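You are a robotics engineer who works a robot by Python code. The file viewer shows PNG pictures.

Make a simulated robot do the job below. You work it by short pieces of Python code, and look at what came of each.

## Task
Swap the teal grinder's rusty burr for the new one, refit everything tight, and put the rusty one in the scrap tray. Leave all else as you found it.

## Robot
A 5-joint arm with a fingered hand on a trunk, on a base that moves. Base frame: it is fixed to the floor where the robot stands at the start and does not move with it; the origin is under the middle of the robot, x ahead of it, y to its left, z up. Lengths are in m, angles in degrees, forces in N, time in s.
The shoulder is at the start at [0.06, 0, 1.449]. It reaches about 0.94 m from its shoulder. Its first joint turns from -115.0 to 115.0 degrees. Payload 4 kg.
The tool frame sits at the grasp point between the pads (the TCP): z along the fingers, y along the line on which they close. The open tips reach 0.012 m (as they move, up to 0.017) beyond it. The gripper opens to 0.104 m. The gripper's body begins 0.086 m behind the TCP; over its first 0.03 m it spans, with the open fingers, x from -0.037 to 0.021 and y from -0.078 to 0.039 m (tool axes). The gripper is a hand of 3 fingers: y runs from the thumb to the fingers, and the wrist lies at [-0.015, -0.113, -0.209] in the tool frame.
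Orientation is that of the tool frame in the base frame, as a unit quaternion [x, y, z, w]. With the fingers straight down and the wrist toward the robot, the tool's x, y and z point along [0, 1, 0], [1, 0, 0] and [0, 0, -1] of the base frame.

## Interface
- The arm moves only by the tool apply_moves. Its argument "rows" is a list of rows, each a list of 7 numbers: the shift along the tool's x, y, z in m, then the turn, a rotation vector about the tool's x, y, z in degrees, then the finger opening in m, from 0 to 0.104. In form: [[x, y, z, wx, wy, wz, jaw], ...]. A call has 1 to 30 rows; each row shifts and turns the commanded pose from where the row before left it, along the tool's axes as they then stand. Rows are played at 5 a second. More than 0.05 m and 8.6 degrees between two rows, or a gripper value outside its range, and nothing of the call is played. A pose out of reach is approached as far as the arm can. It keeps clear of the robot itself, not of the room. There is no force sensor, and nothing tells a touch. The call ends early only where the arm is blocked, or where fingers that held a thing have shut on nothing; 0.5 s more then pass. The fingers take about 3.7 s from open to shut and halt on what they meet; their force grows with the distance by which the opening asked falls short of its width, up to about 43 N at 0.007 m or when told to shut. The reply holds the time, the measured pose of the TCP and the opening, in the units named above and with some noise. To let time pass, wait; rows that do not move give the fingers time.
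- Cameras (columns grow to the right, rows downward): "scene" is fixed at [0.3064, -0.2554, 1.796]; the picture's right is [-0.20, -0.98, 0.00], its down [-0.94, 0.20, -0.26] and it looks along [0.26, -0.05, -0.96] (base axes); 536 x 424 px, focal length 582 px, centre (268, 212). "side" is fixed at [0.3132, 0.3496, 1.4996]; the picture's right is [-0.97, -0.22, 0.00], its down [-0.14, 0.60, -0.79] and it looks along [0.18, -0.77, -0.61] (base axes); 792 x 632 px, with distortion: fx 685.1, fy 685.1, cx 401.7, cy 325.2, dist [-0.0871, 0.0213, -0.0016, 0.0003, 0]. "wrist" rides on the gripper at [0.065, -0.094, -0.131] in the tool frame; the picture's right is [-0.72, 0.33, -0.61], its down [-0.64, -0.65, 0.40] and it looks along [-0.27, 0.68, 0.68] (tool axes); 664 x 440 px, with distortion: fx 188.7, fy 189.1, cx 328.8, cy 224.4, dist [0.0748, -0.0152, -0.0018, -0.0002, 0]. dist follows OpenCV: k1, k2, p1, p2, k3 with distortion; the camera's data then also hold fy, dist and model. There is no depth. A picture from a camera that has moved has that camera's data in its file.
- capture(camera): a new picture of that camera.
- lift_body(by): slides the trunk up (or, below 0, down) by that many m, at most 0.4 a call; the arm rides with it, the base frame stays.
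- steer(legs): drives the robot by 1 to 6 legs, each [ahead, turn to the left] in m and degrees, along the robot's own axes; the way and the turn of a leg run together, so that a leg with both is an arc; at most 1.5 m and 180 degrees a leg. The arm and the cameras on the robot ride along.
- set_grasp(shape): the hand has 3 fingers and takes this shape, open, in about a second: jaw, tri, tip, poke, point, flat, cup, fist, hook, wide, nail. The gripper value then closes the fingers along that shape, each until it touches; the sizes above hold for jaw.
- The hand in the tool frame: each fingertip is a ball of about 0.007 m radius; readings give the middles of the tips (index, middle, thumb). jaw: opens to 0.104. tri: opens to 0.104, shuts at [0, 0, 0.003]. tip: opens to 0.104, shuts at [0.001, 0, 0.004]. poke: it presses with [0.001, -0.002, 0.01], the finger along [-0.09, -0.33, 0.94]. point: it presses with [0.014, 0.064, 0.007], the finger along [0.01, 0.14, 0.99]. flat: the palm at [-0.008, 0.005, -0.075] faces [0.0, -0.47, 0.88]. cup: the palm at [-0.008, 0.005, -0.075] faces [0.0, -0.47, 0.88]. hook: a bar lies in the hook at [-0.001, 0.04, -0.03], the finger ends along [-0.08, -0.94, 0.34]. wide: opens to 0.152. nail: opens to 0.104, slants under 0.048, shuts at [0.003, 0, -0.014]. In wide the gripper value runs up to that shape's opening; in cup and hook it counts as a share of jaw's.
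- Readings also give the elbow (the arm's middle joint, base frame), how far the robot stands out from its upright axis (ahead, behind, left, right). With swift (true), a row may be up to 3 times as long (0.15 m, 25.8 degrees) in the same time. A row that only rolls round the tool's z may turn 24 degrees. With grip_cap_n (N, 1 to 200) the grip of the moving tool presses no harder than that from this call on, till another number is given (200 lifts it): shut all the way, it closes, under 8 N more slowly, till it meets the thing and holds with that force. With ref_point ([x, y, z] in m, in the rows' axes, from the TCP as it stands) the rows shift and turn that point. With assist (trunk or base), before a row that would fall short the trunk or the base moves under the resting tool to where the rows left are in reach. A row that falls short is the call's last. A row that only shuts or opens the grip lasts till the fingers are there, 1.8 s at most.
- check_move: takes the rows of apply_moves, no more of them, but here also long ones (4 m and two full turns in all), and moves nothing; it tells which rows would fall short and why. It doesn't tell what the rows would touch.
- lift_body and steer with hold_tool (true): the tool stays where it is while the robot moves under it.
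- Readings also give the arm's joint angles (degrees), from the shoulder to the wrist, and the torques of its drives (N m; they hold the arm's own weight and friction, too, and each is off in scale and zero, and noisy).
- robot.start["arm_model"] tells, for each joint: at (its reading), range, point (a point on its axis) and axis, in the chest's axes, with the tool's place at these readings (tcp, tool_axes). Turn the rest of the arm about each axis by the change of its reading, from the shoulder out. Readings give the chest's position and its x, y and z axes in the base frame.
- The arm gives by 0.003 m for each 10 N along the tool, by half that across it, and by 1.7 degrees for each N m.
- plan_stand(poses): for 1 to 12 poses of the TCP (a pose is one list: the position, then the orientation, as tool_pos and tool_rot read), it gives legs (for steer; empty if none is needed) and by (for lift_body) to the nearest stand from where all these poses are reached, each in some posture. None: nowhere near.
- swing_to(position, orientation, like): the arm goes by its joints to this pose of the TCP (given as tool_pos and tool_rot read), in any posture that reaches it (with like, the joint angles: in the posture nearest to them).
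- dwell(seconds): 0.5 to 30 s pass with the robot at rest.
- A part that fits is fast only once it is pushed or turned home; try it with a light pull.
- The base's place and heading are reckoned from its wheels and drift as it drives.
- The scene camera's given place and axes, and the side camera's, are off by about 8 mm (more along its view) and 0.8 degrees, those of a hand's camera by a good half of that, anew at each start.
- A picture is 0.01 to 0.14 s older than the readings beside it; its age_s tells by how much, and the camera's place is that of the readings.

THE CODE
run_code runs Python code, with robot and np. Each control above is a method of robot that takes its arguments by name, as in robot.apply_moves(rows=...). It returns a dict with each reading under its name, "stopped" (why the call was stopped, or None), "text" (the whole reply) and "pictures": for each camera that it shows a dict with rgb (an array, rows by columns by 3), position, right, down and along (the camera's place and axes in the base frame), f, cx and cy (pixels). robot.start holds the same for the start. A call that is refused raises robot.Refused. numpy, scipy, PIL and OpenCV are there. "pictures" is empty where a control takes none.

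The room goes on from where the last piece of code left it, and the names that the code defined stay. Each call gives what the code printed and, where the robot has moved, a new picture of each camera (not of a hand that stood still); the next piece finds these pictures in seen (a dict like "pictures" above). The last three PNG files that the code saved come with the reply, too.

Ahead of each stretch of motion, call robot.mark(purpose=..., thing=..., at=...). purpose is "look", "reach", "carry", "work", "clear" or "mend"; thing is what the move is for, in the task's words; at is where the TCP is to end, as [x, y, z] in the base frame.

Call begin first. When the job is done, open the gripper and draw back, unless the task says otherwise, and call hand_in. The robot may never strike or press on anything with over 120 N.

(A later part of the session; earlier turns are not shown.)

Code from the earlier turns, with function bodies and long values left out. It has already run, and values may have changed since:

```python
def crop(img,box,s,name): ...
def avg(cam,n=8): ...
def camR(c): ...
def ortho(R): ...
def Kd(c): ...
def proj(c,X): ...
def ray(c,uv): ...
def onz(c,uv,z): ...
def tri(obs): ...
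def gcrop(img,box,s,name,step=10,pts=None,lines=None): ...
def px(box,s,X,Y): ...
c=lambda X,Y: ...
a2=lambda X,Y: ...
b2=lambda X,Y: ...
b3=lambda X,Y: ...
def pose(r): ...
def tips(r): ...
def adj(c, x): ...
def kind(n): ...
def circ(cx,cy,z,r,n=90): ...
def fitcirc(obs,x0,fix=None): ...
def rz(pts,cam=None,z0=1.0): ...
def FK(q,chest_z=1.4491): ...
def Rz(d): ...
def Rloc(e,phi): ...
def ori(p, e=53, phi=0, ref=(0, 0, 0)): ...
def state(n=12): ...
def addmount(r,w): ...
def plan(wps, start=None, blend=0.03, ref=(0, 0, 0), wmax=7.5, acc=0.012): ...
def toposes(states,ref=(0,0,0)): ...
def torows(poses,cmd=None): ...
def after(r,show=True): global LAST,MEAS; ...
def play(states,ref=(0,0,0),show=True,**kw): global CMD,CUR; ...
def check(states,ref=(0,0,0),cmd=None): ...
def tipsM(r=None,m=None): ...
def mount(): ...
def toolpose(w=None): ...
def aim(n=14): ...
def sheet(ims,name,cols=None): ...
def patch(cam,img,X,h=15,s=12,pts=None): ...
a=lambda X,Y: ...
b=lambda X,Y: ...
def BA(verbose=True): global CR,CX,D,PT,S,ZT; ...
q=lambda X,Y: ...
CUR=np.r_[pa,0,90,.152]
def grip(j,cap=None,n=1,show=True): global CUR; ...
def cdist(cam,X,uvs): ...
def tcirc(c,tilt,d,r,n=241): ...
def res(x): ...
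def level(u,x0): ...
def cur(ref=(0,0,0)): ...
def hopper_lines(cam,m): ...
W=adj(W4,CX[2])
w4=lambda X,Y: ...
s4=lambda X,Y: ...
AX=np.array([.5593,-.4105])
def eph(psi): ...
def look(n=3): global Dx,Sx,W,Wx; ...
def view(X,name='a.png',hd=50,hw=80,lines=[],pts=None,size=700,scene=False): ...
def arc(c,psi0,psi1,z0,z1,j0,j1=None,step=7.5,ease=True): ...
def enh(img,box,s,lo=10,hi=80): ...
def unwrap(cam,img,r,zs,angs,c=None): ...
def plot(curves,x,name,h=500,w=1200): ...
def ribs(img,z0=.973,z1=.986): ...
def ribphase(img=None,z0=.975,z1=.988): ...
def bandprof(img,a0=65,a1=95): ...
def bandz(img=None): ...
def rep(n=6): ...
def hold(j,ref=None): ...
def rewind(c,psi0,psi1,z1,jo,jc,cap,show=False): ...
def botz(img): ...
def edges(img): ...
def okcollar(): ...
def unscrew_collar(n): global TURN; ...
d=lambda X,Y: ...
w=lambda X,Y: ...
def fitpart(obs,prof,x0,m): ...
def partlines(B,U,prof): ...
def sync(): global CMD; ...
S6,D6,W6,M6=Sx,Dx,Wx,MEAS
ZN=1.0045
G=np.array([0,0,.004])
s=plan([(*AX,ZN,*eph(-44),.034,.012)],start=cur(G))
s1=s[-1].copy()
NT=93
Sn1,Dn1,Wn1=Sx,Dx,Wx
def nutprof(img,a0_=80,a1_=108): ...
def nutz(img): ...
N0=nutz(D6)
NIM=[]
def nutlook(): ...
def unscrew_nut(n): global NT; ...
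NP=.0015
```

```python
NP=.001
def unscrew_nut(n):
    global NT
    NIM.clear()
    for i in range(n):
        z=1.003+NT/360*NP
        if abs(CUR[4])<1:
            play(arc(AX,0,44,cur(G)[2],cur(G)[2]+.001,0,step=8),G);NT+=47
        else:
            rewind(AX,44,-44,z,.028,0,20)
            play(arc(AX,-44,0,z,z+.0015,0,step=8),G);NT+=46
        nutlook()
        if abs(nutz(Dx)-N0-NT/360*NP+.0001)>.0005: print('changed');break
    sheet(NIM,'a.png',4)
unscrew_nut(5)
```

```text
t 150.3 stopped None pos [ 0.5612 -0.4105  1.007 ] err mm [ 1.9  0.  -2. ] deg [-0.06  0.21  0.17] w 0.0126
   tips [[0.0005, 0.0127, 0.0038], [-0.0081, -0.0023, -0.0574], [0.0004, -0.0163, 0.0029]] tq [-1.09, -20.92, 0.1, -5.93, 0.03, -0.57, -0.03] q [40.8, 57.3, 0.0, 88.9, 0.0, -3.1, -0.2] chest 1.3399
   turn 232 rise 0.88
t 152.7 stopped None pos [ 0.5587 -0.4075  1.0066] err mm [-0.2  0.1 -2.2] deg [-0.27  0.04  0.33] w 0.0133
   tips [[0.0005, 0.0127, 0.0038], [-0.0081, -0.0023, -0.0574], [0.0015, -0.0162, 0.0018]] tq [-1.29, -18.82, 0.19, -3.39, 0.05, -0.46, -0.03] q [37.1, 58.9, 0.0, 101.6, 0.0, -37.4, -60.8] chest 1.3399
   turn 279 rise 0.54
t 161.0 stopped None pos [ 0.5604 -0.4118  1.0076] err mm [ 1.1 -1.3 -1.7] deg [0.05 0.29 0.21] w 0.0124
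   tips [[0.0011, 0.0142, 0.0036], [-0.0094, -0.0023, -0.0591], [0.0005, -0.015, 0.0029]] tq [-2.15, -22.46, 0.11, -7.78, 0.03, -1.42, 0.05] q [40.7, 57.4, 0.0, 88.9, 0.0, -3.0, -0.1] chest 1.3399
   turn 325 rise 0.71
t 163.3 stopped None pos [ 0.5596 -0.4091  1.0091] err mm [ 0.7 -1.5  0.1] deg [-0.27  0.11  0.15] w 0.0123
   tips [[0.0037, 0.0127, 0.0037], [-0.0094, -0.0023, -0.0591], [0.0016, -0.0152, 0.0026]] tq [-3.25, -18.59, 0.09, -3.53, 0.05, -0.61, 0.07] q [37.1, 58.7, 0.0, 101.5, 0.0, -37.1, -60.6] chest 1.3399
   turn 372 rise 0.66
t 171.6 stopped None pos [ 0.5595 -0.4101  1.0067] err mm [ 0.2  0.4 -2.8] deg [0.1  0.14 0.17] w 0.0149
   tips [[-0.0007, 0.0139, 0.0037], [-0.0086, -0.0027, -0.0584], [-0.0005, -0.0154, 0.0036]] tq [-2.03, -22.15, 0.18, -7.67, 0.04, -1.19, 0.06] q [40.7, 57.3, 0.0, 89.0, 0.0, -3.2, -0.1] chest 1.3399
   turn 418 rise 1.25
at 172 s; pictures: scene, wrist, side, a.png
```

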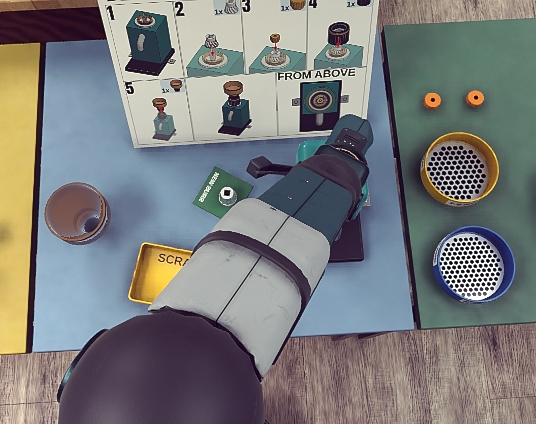

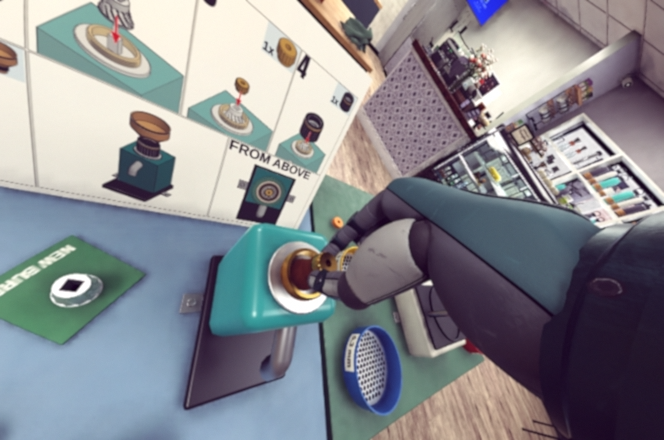

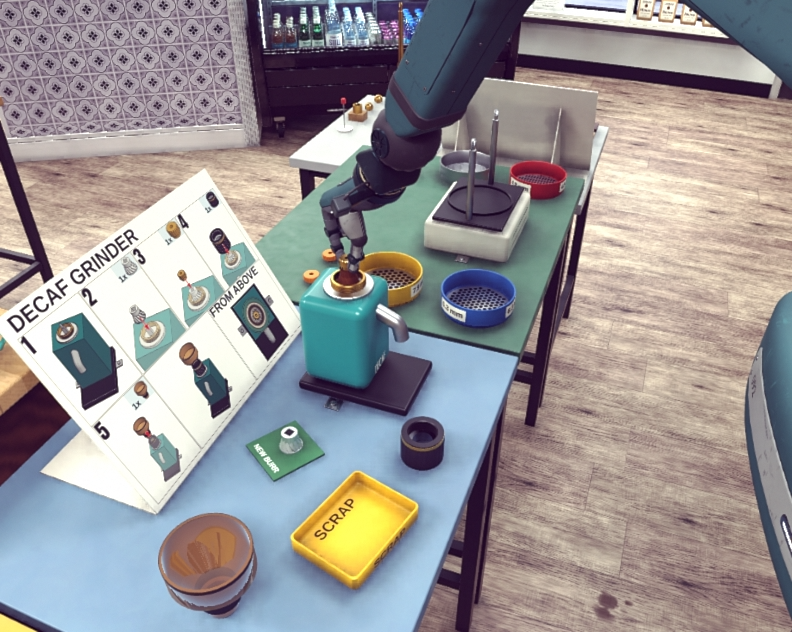

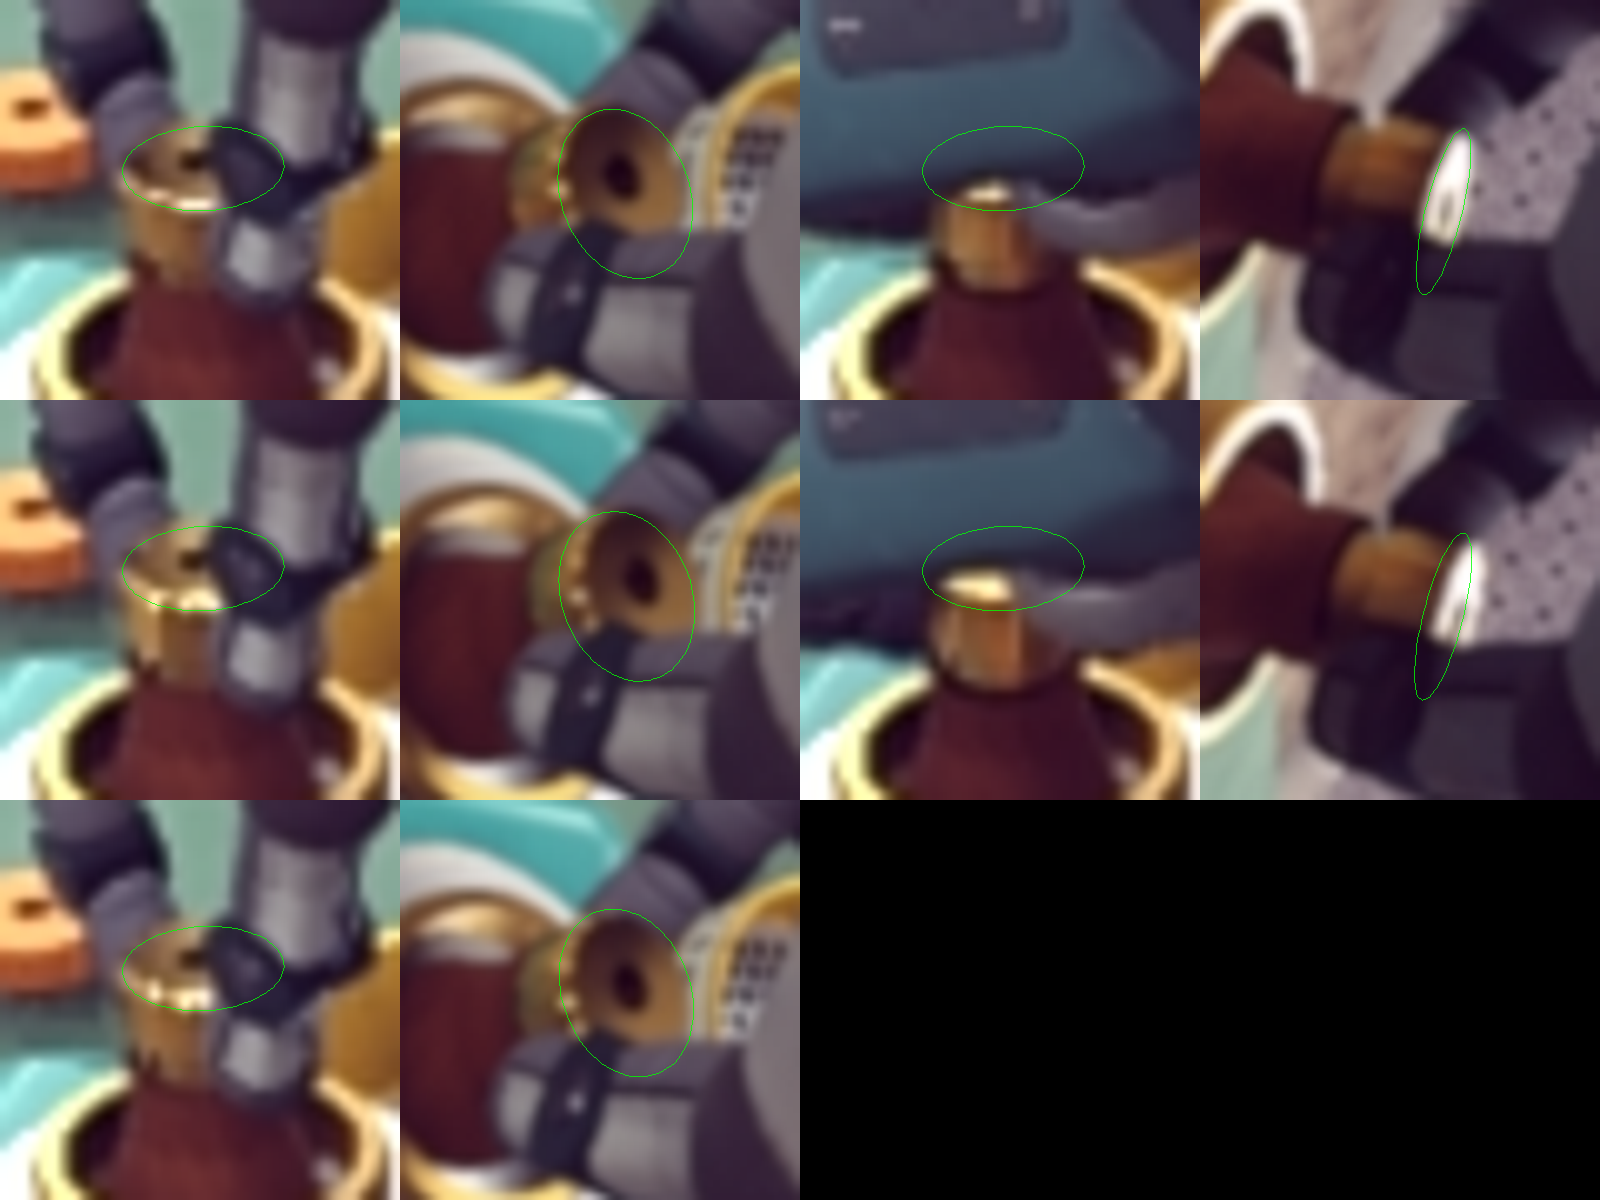

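```python
sync()
def unscrew_nut(n):
    global NT
    NIM.clear()
    for i in range(n):
        z=1.003+NT/360*NP
        if abs(CUR[4])<1:
            play(arc(AX,0,44,cur(G)[2],cur(G)[2]+.001,0,step=8),G);NT+=47;off=.0003
        else:
            rewind(AX,44,-44,z,.028,0,20)
            play(arc(AX,-44,0,z,z+.0015,0,step=8),G);NT+=46;off=0
        nutlook()
        if abs(nutz(Dx)-N0-NT/360*NP+off)>.0005: print('changed');break
    sheet(NIM,'a.png',4)
unscrew_nut(4)
```

```text
aim drift mm [1.1 1.2 0.1] [0.04 0.02 0.14]
t 174.0 stopped None pos [ 0.5599 -0.4082  1.0075] err mm [ 0.9 -0.6 -1.9] deg [-0.24 -0.06  0.05] w 0.0147
   tips [[0.0007, 0.0136, 0.0037], [-0.0086, -0.0027, -0.0584], [0.002, -0.0148, 0.0023]] tq [-0.91, -18.66, 0.07, -3.18, 0.05, -0.59, 0.01] q [37.2, 58.8, 0.0, 101.7, 0.0, -37.4, -60.6] chest 1.34
   turn 465 rise 1.02
t 182.3 stopped None pos [ 0.5581 -0.4131  1.009 ] err mm [-1.2 -2.6 -0.8] deg [-0.06  0.07  0.06] w 0.0148
   tips [[0.0023, 0.0129, 0.0043], [-0.0095, -0.0033, -0.0584], [0.0019, -0.0157, 0.0014]] tq [-2.58, -19.7, 0.09, -4.45, 0.05, -0.04, 0.06] q [40.9, 57.2, 0.0, 89.1, 0.0, -3.3, -0.2] chest 1.34
   turn 511 rise 1.33
t 184.7 stopped None pos [ 0.5597 -0.4088  1.0105] err mm [ 0.7 -1.2  0.9] deg [-0.16  0.02  0.08] w 0.0146
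   tips [[0.0023, 0.0129, 0.0043], [-0.0095, -0.0033, -0.0584], [0.0025, -0.0158, 0.0023]] tq [-0.71, -17.28, 0.08, -2.5, 0.05, -0.2, 0.04] q [37.1, 58.5, 0.0, 101.5, 0.0, -36.9, -60.6] chest 1.3399
   turn 558 rise 1.37
t 193.0 stopped None pos [ 0.5592 -0.4116  1.008 ] err mm [-0.1 -1.1 -2.1] deg [-0.17 -0.01  0.02] w 0.0138
   tips [[-0.0003, 0.0144, 0.0047], [-0.0071, -0.0025, -0.0579], [0.0009, -0.0148, 0.0031]] tq [-1.31, -19.78, 0.12, -5.45, 0.04, -0.52, -0.05] q [40.8, 57.2, 0.0, 89.3, 0.0, -3.7, -0.1] chest 1.3402
   turn 604 rise 1.48
at 193 s; pictures: scene, wrist, side, a.png
```

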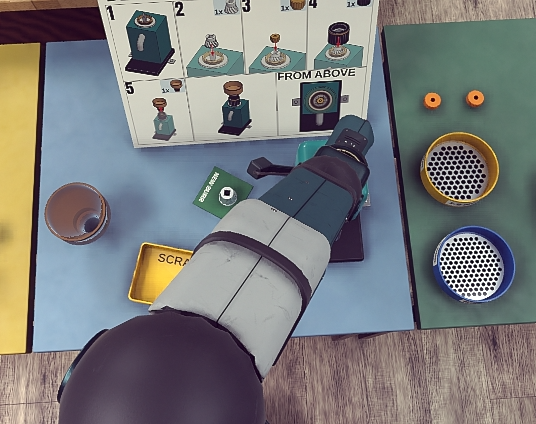

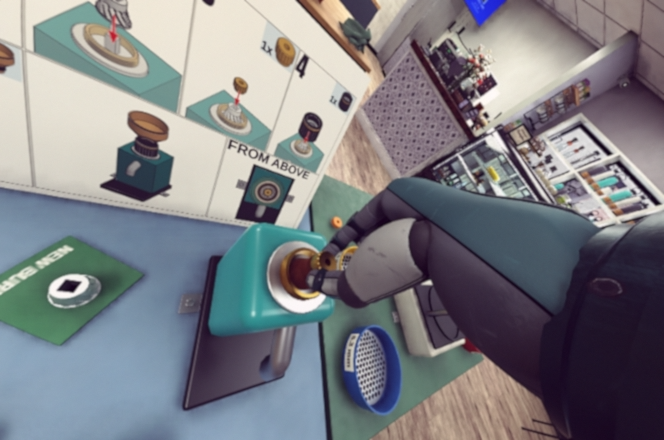

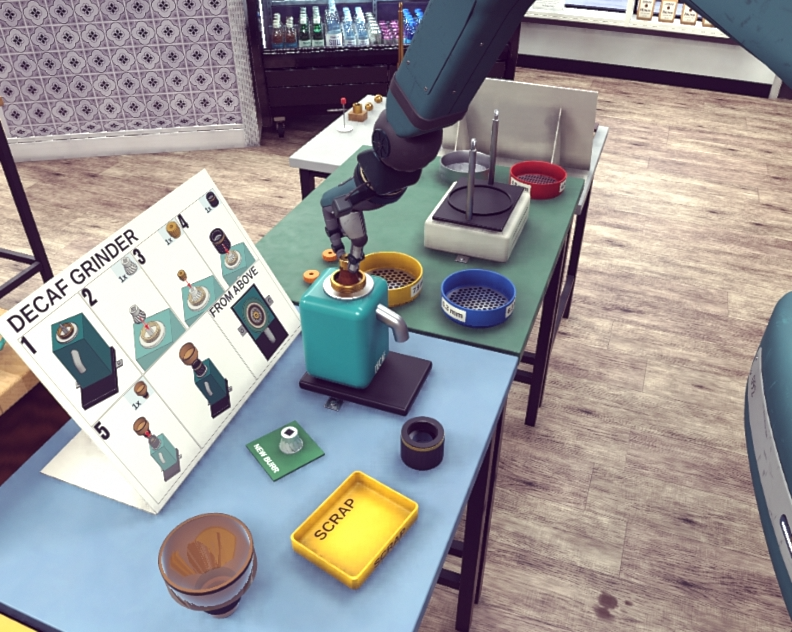

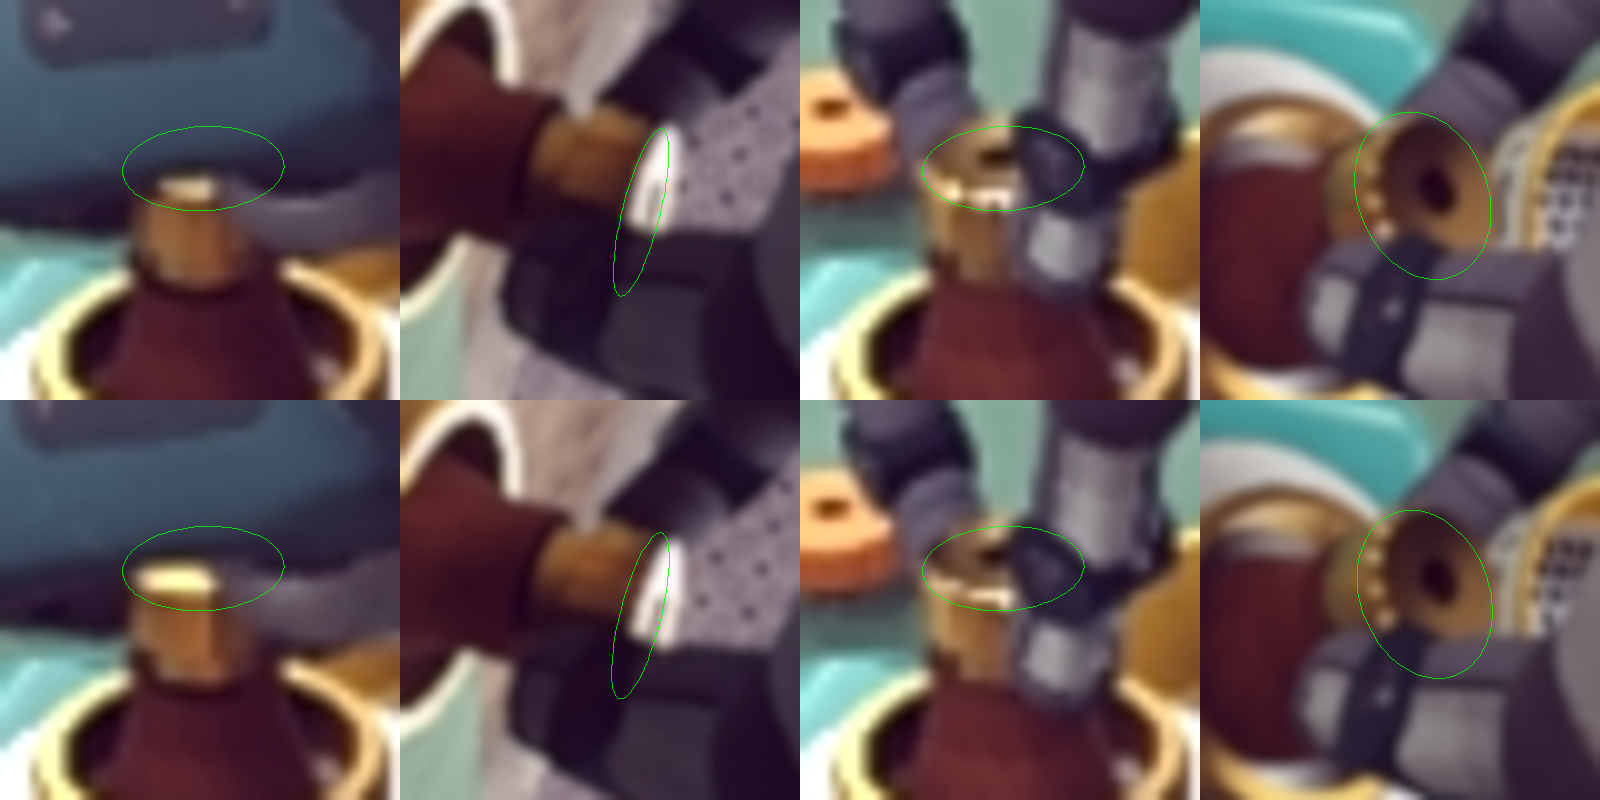

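```python
unscrew_nut(2)
if abs(CUR[4])<1 and NT>690 and abs(nutz(Dx)-N0-NT/360*NP)<.0005:
    play(arc(AX,0,28,cur(G)[2],cur(G)[2]+.001,0,step=7),G);NT+=30;nutlook();sheet(NIM,'a.png',4)
```

```text
t 195.3 stopped None pos [ 0.5597 -0.4087  1.0082] err mm [ 0.7 -1.1 -1.6] deg [-0.11  0.12  0.16] w 0.0134
   tips [[-0.0003, 0.0144, 0.0047], [-0.0071, -0.0025, -0.0579], [0.0009, -0.0148, 0.0031]] tq [-1.33, -18.8, 0.15, -3.58, 0.05, -0.83, -0.03] q [37.2, 58.7, 0.0, 101.6, 0.0, -37.0, -60.6] chest 1.3402
   turn 651 rise 1.37
t 203.7 stopped None pos [ 0.5594 -0.4107  1.0072] err mm [ 0.1 -0.2 -3.1] deg [-0.19 -0.01  0.2 ] w 0.0127
   tips [[-0.0009, 0.0139, 0.004], [-0.0078, -0.0009, -0.0591], [-0.0007, -0.0142, 0.0033]] tq [-1.66, -20.22, 0.03, -5.29, 0.06, -0.26, -0.01] q [40.8, 57.2, 0.0, 89.4, 0.0, -3.8, -0.2] chest 1.3402
   turn 697 rise 1.59
t 205.6 stopped None pos [ 0.5591 -0.4098  1.0094] err mm [-0.5 -0.8 -1.6] deg [-0.06 -0.12 -0.01] w 0.0127
   tips [[-0.0009, 0.0139, 0.004], [-0.0078, -0.0009, -0.0591], [-0.0002, -0.0144, 0.0022]] tq [-1.98, -20.46, 0.03, -5.36, 0.06, -0.61, -0.02] q [38.6, 56.6, 0.0, 93.6, 0.0, -13.3, -36.0] chest 1.3402
   turn 727 rise 1.6
at 206 s; pictures: scene, wrist, side, a.png
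```

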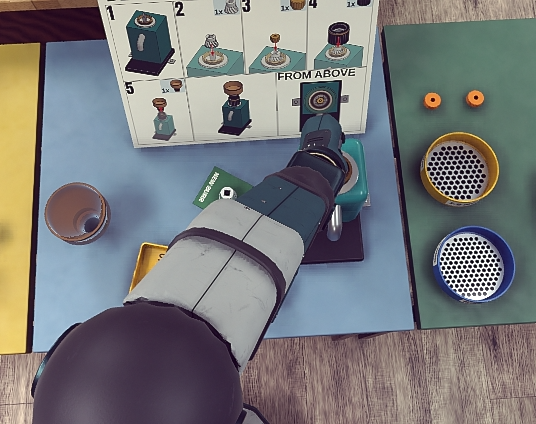

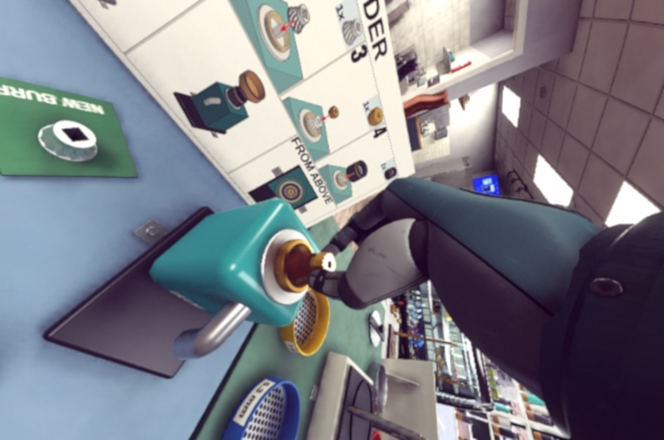

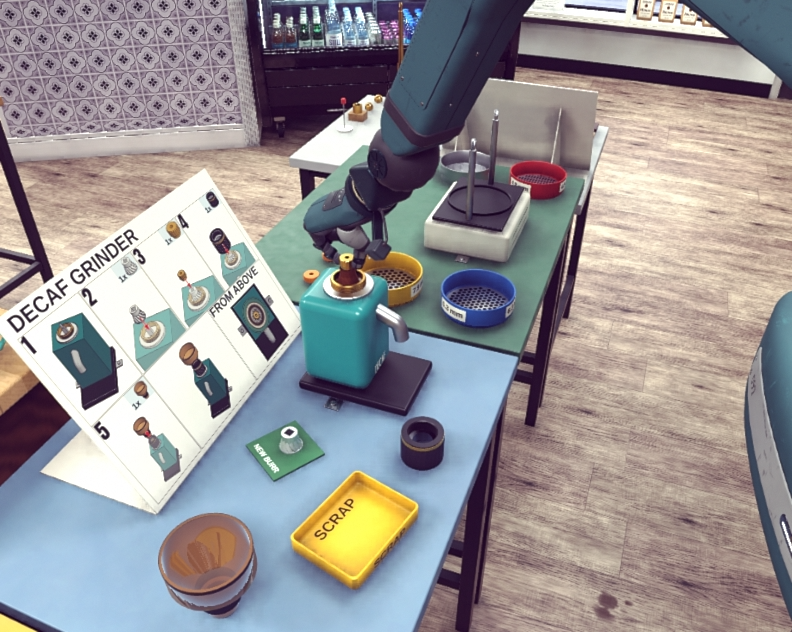

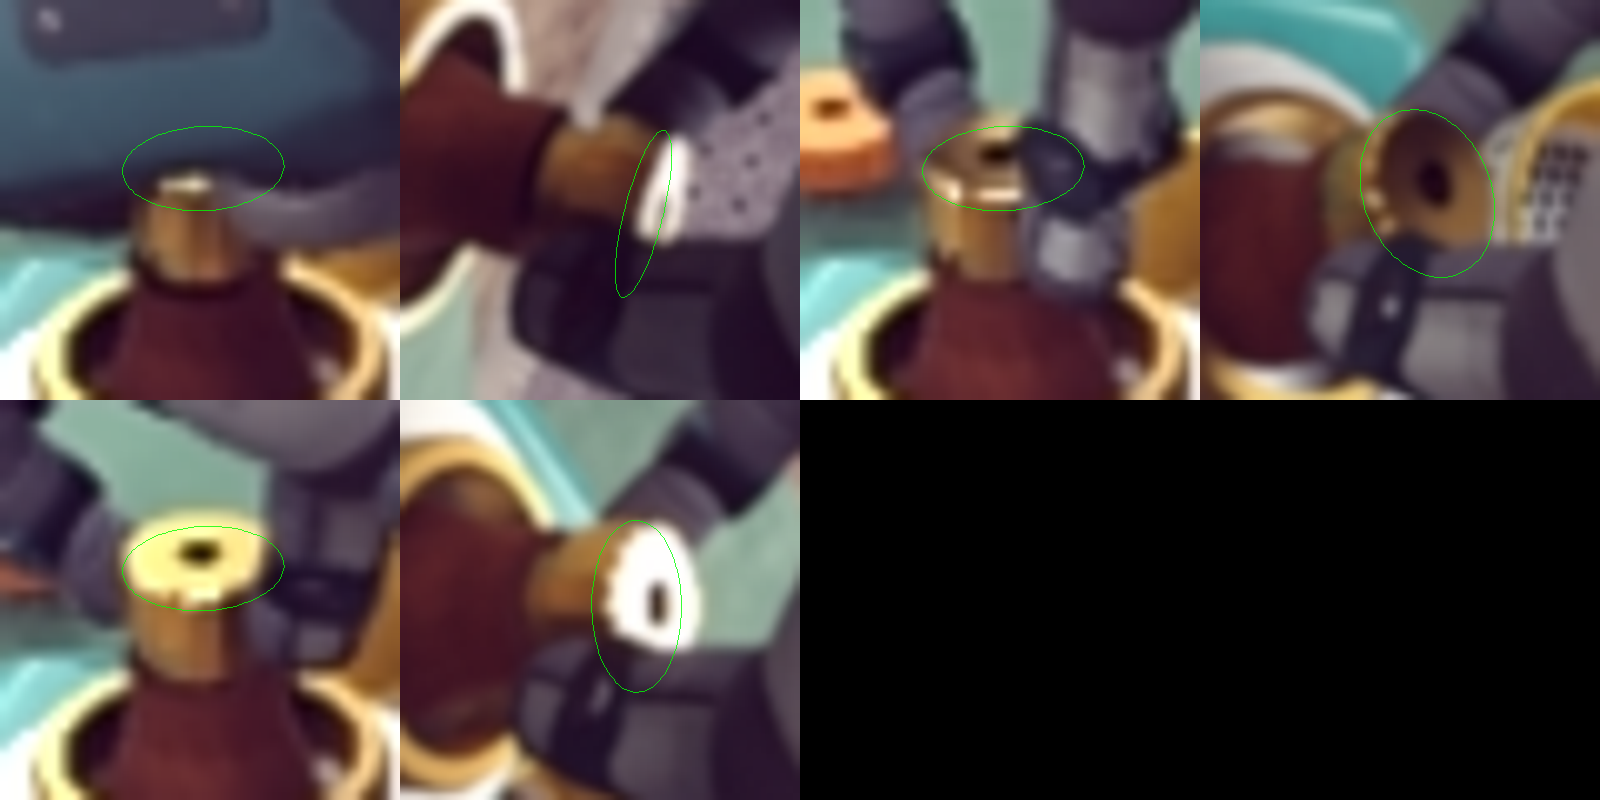

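```python
def holepx(img):
    a=img['rgb'].astype(float)[252:260,342:351,1]; w_=np.clip(a.max()*.8-a,0,None)
    yy,xx=np.mgrid[252:260,342:351];m=w_*(np.hypot((xx-346.3)/1.5,yy-256.8)<2.8)
    return np.array([(m*xx).sum(),(m*yy).sum()])/m.sum()
print(holepx(D6),holepx(Dx),proj(D,[[*AX,1.0105],[*AX,1.0125]]))
NIM.clear()
play(arc(AX,28,44,cur(G)[2],cur(G)[2]+.0005,0,step=7),G);NT+=17;nutlook()
if abs(nutz(Dx)-N0-.0016)<.0005:
    z=1.005
    rewind(AX,44,-44,z,.028,0,20)
    play(arc(AX,-44,0,z,z+.0015,0,step=8),G);NT+=46;nutlook()
sheet(NIM,'a.png',4)
```

```text
[346.61938534 258.13002364] [346.53854833 256.83076344] [[346.83991303 258.31750131]
 [346.76984288 257.06156909]]
t 207.2 stopped None pos [ 0.5609 -0.4093  1.0089] err mm [ 2.  -1.7 -1.7] deg [0.07 0.02 0.05] w 0.0123
   tips [[0.0009, 0.014, 0.0038], [-0.0078, -0.0009, -0.0591], [-0.0002, -0.0144, 0.0022]] tq [-0.92, -18.82, 0.15, -3.44, 0.05, -0.78, -0.08] q [37.2, 58.6, 0.0, 101.5, 0.0, -36.9, -60.4] chest 1.3402
   turn 744 rise 1.5
t 215.6 stopped None pos [ 0.56   -0.411   1.0089] err mm [ 0.7 -0.5 -1.6] deg [-0.13  0.09  0.33] w 0.0123
   tips [[-0.0001, 0.014, 0.0038], [-0.0088, -0.0023, -0.0592], [0.0016, -0.0145, 0.003]] tq [-2.05, -19.72, 0.14, -5.44, 0.06, -0.38, -0.02] q [40.7, 57.1, 0.0, 89.2, 0.0, -3.4, -0.3] chest 1.3402
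   turn 790 rise 1.58
at 216 s; pictures: scene, wrist, side, a.png
```

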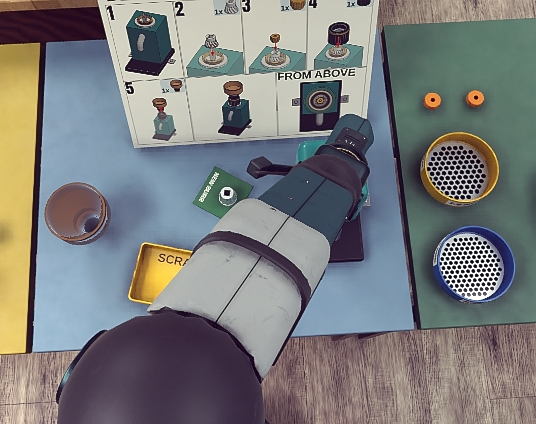

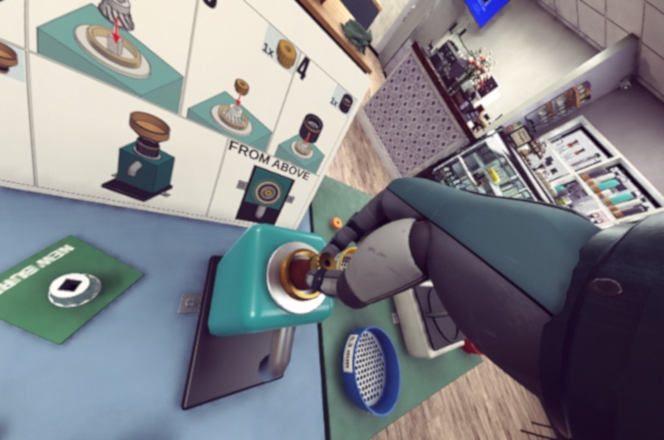

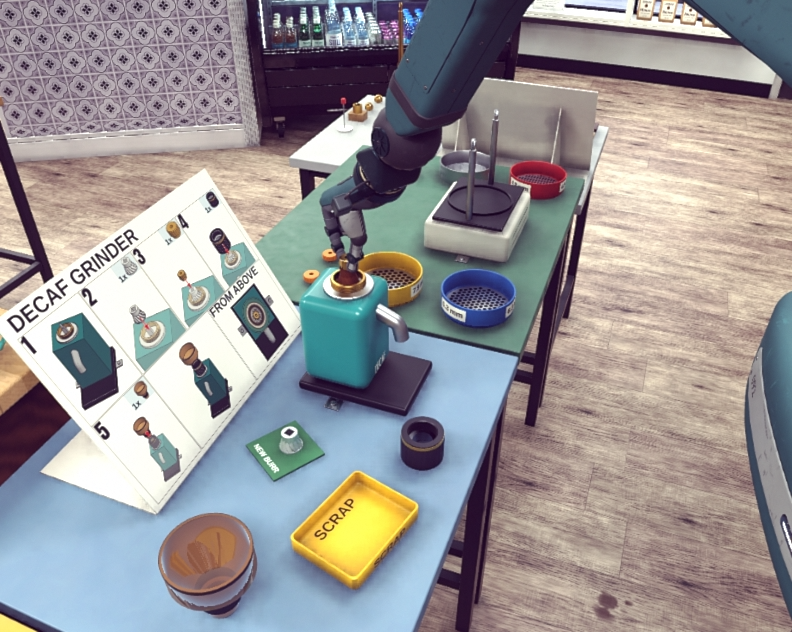

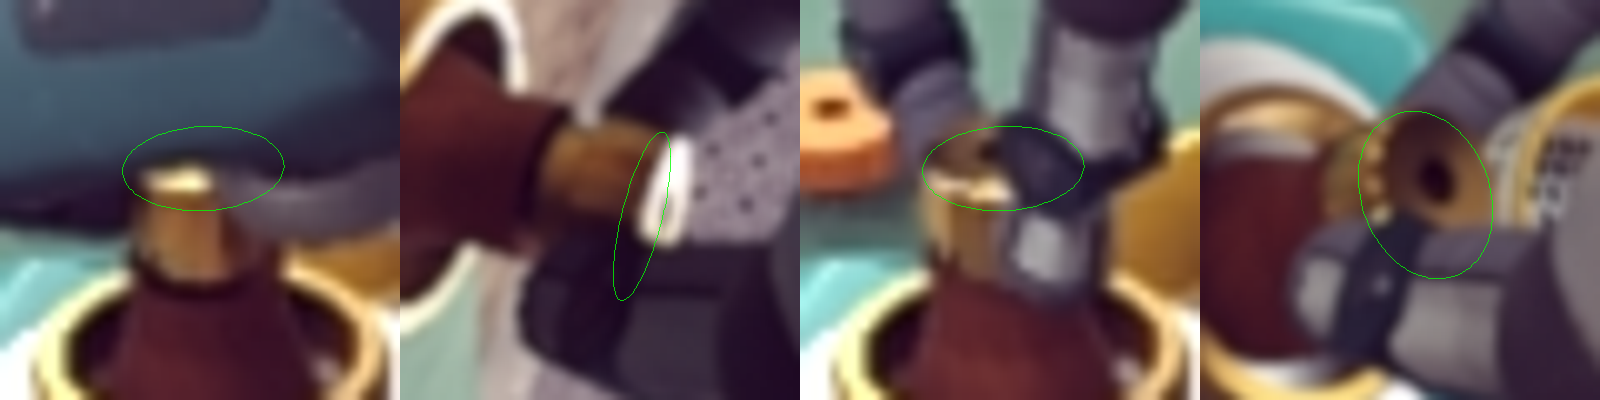

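```python
Dp=Dx
z=cur(G)[2]
play(plan([(*AX,z+.003,53,0,0,.002)],start=cur(G)),G);nutlook()
sheet(NIM[2:],'a.png',4)
```

```text
t 216.4 stopped None pos [ 0.5598 -0.4118  1.0103] err mm [ 0.5 -1.3 -3.2] deg [-0.06  0.08  0.15] w 0.0119
   tips [[-0.0001, 0.014, 0.0038], [-0.0088, -0.0023, -0.0592], [0.0016, -0.0146, 0.0032]] tq [-1.0, -23.76, 0.1, -7.84, 0.04, -1.13, 0.04] q [40.7, 56.9, 0.0, 89.4, 0.0, -3.3, -0.1] chest 1.3401
   turn 790 rise 1.67
at 216 s; pictures: scene, wrist, side, a.png
```

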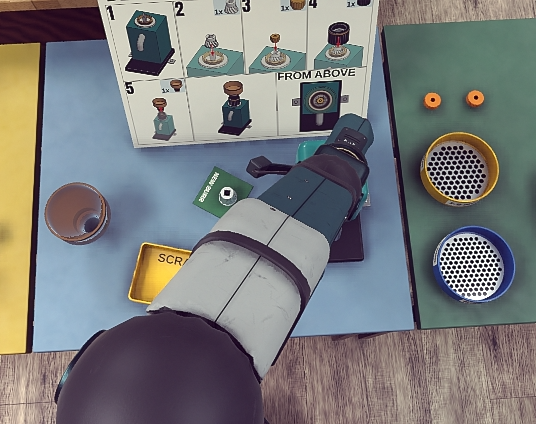

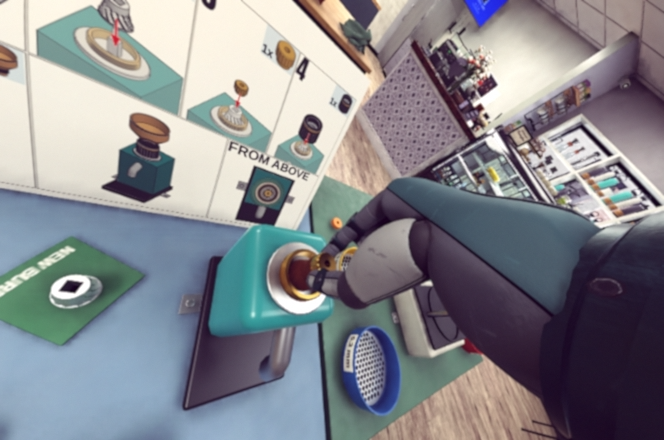

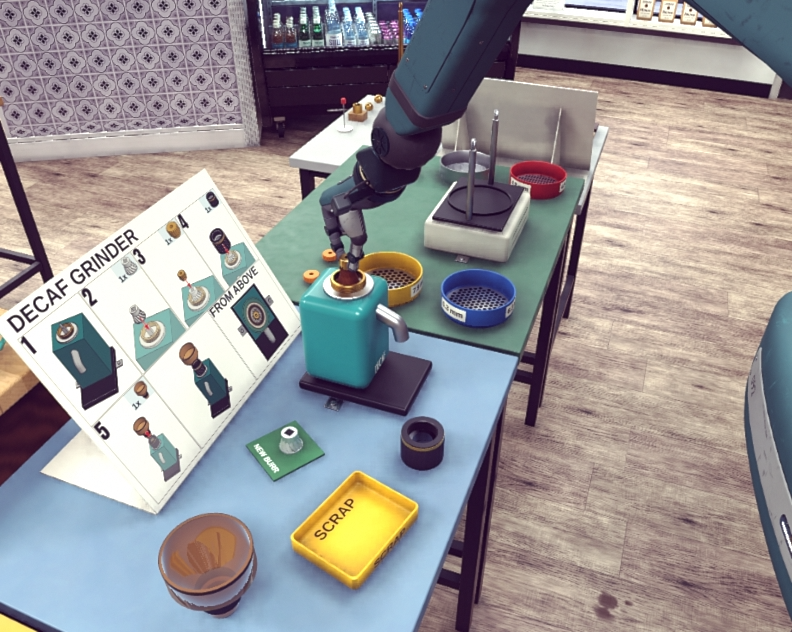

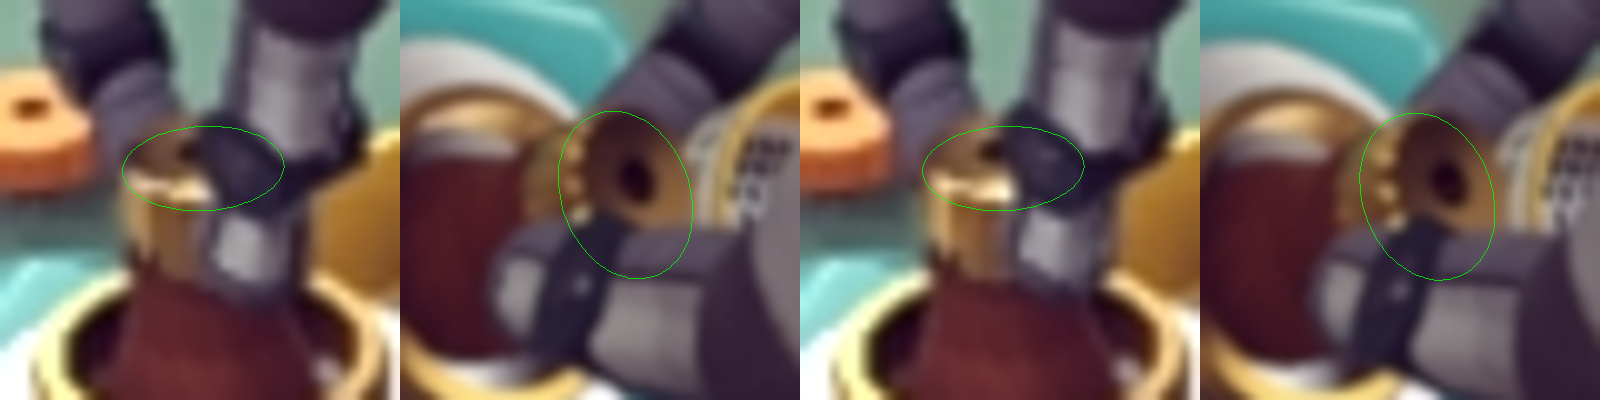

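```python
look(12)
view([*AX,1.005],hd=16,hw=28,lines=[circ(*AX,1.0127,.0108),circ(*AX,1.0127,.003),circ(*AX,.9997,.0108),circ(*AX,.98,.025)],size=800)
def rowprof(img,y0,y1): return img['rgb'].astype(float)[y0:y1,332:346].mean(0)
for nm,im,y in [('D6',D6,263),('Dn1',Dn1,263),('now',Dx,262)]:
    u=rowprof(im,y,y+3);print(nm,(u[:,0]-u[:,1]).round(0))
sheet([gcrop(x['rgb'],(331,246,363,278),18,None,step=5) for x in (D6,Dp,Dx)],'b.png')
```

```text
box (331, 246) scale 25.0
box (292, 238) scale 14.285714285714286
D6 [-14. -16. -17. -18. -19. -18.  -8.  10.  29.  41.  46.  49.  50.  50.]
Dn1 [ 6.  8. 10. 11. 13. 15. 17. 23. 32. 39. 42. 45. 46. 50.]
now [ -3.  -4.  -6.  -7.  -9. -10.  -3.  13.  29.  39.  45.  45.  45.  40.]
at 216 s; pictures: a.png, b.png
```

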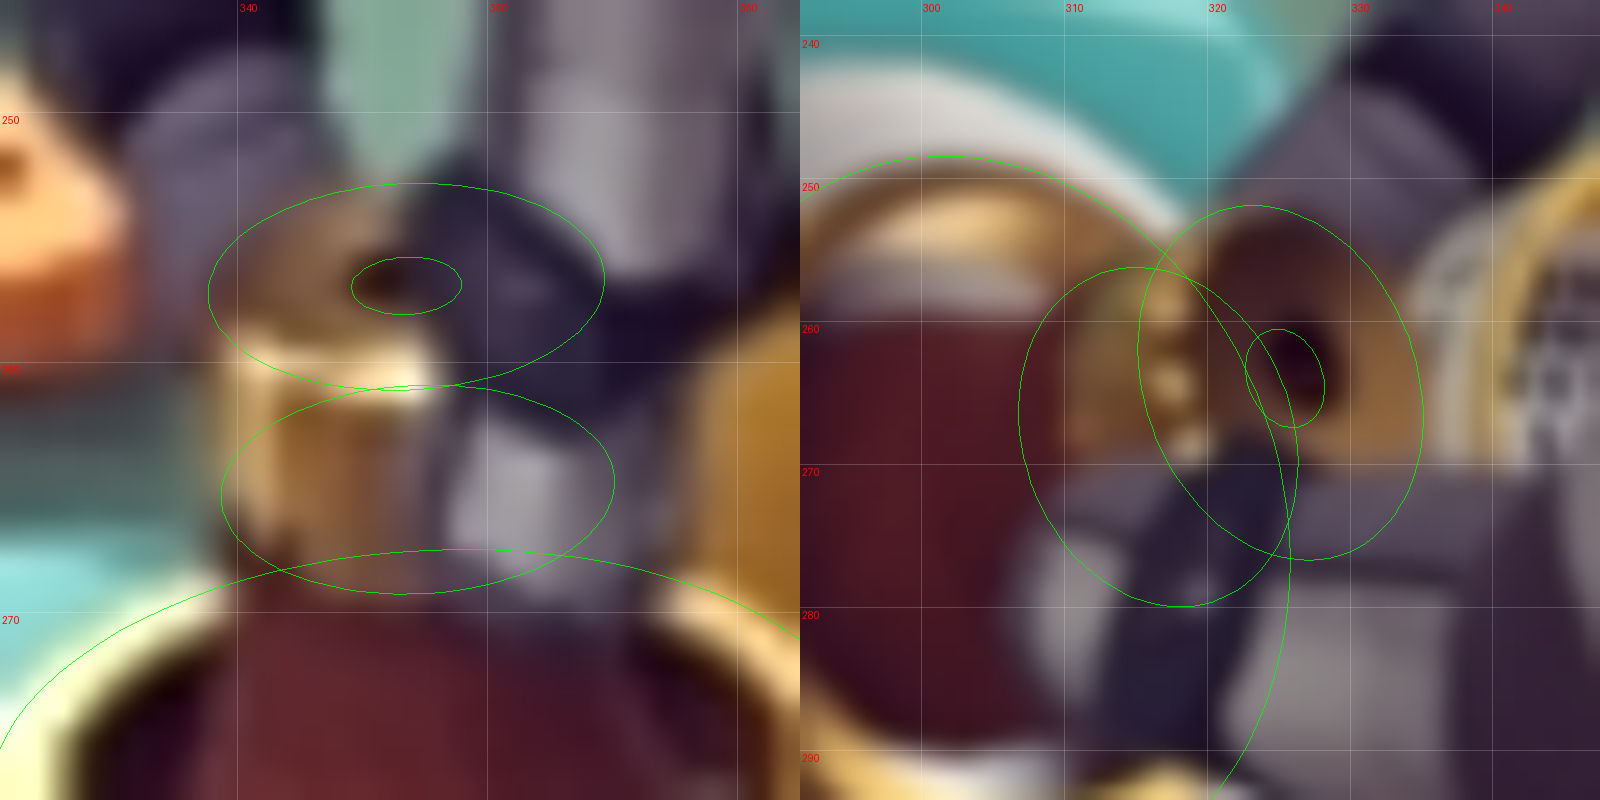

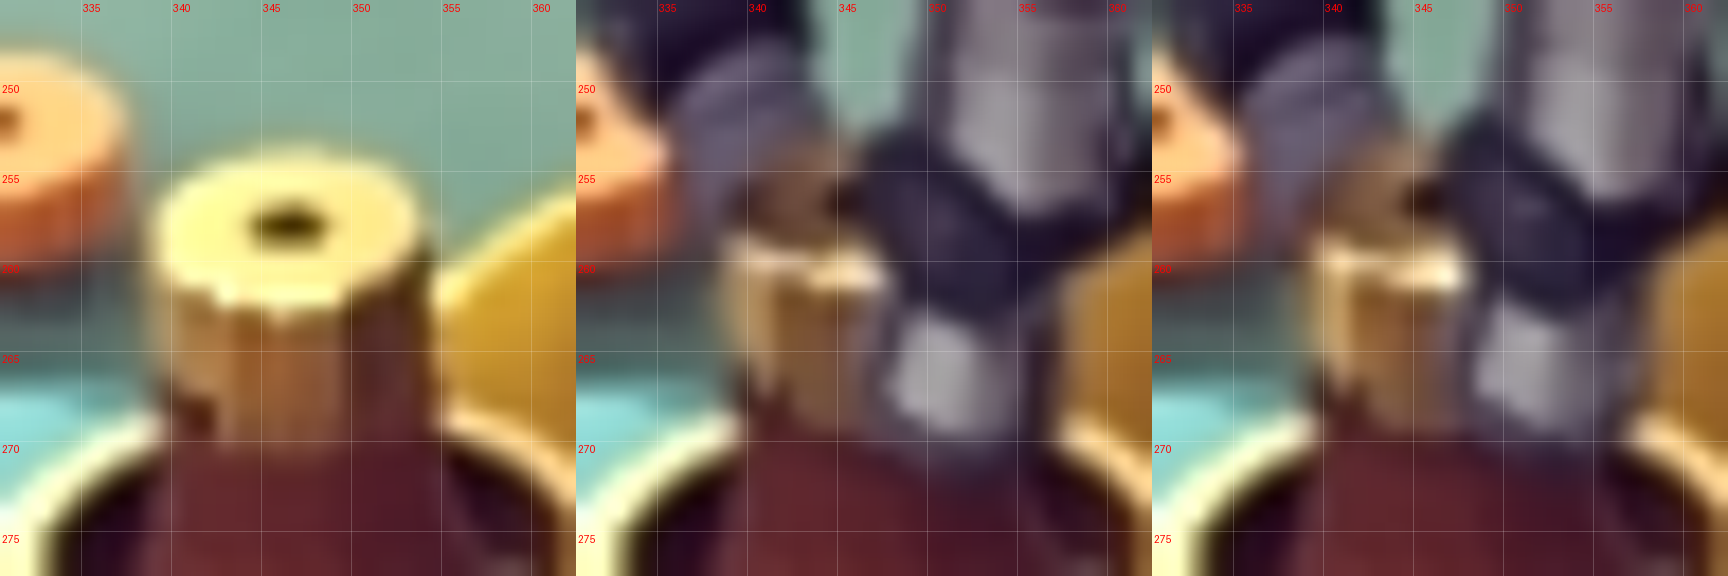

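```python
PREV={0:1.6,1:1.5}
def unscrew_nut(n):
    global NT
    NIM.clear()
    for i in range(n):
        z=1.003+NT/360*NP
        if abs(CUR[4])<1:
            play(arc(AX,0,44,z+.002,z+.0025,0,step=8),G);NT+=47;k=1
        else:
            rewind(AX,44,-44,z,.028,0,20)
            play(arc(AX,-44,0,z,z+.002,0,step=8),G);NT+=46;k=0
        nutlook();v=(nutz(Dx)-N0)*1000
        if abs(v-PREV[k]-.25)>.5: print('changed');break
        PREV[k]=v
    sheet(NIM,'a.png',4)
unscrew_nut(3)
```

```text
t 218.8 stopped None pos [ 0.5591 -0.4078  1.01  ] err mm [ 0.2 -0.2 -0.5] deg [-0.13  0.04  0.08] w 0.0119
   tips [[0.0015, 0.0145, 0.0039], [-0.0088, -0.0023, -0.0592], [0.0016, -0.0146, 0.0032]] tq [-1.96, -18.51, 0.17, -4.17, 0.07, -0.76, 0.0] q [37.1, 58.5, 0.0, 101.8, 0.0, -37.3, -60.5] chest 1.3403
   turn 837 rise 1.65
t 227.4 stopped None pos [ 0.5594 -0.4096  1.0093] err mm [ 0.1  0.9 -2.1] deg [0.09 0.32 0.27] w 0.0149
   tips [[0.0005, 0.0133, 0.0045], [-0.0081, -0.0032, -0.0584], [-0.0006, -0.0151, 0.0017]] tq [-1.82, -20.61, 0.09, -5.97, 0.02, -0.54, 0.05] q [40.7, 57.1, 0.0, 89.1, 0.0, -3.0, -0.3] chest 1.3402
   turn 883 rise 1.7
t 229.8 stopped None pos [ 0.559  -0.4086  1.01  ] err mm [ 0.1 -1.  -0.7] deg [-0.16  0.1   0.18] w 0.0148
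   tips [[0.001, 0.0137, 0.0043], [-0.0081, -0.0032, -0.0584], [0.001, -0.0157, 0.0018]] tq [-2.68, -18.65, 0.09, -4.14, 0.04, -0.73, 0.02] q [37.1, 58.5, 0.0, 101.7, 0.0, -37.0, -60.7] chest 1.3402
   turn 930 rise 1.91
at 230 s; pictures: scene, wrist, side, a.png
```

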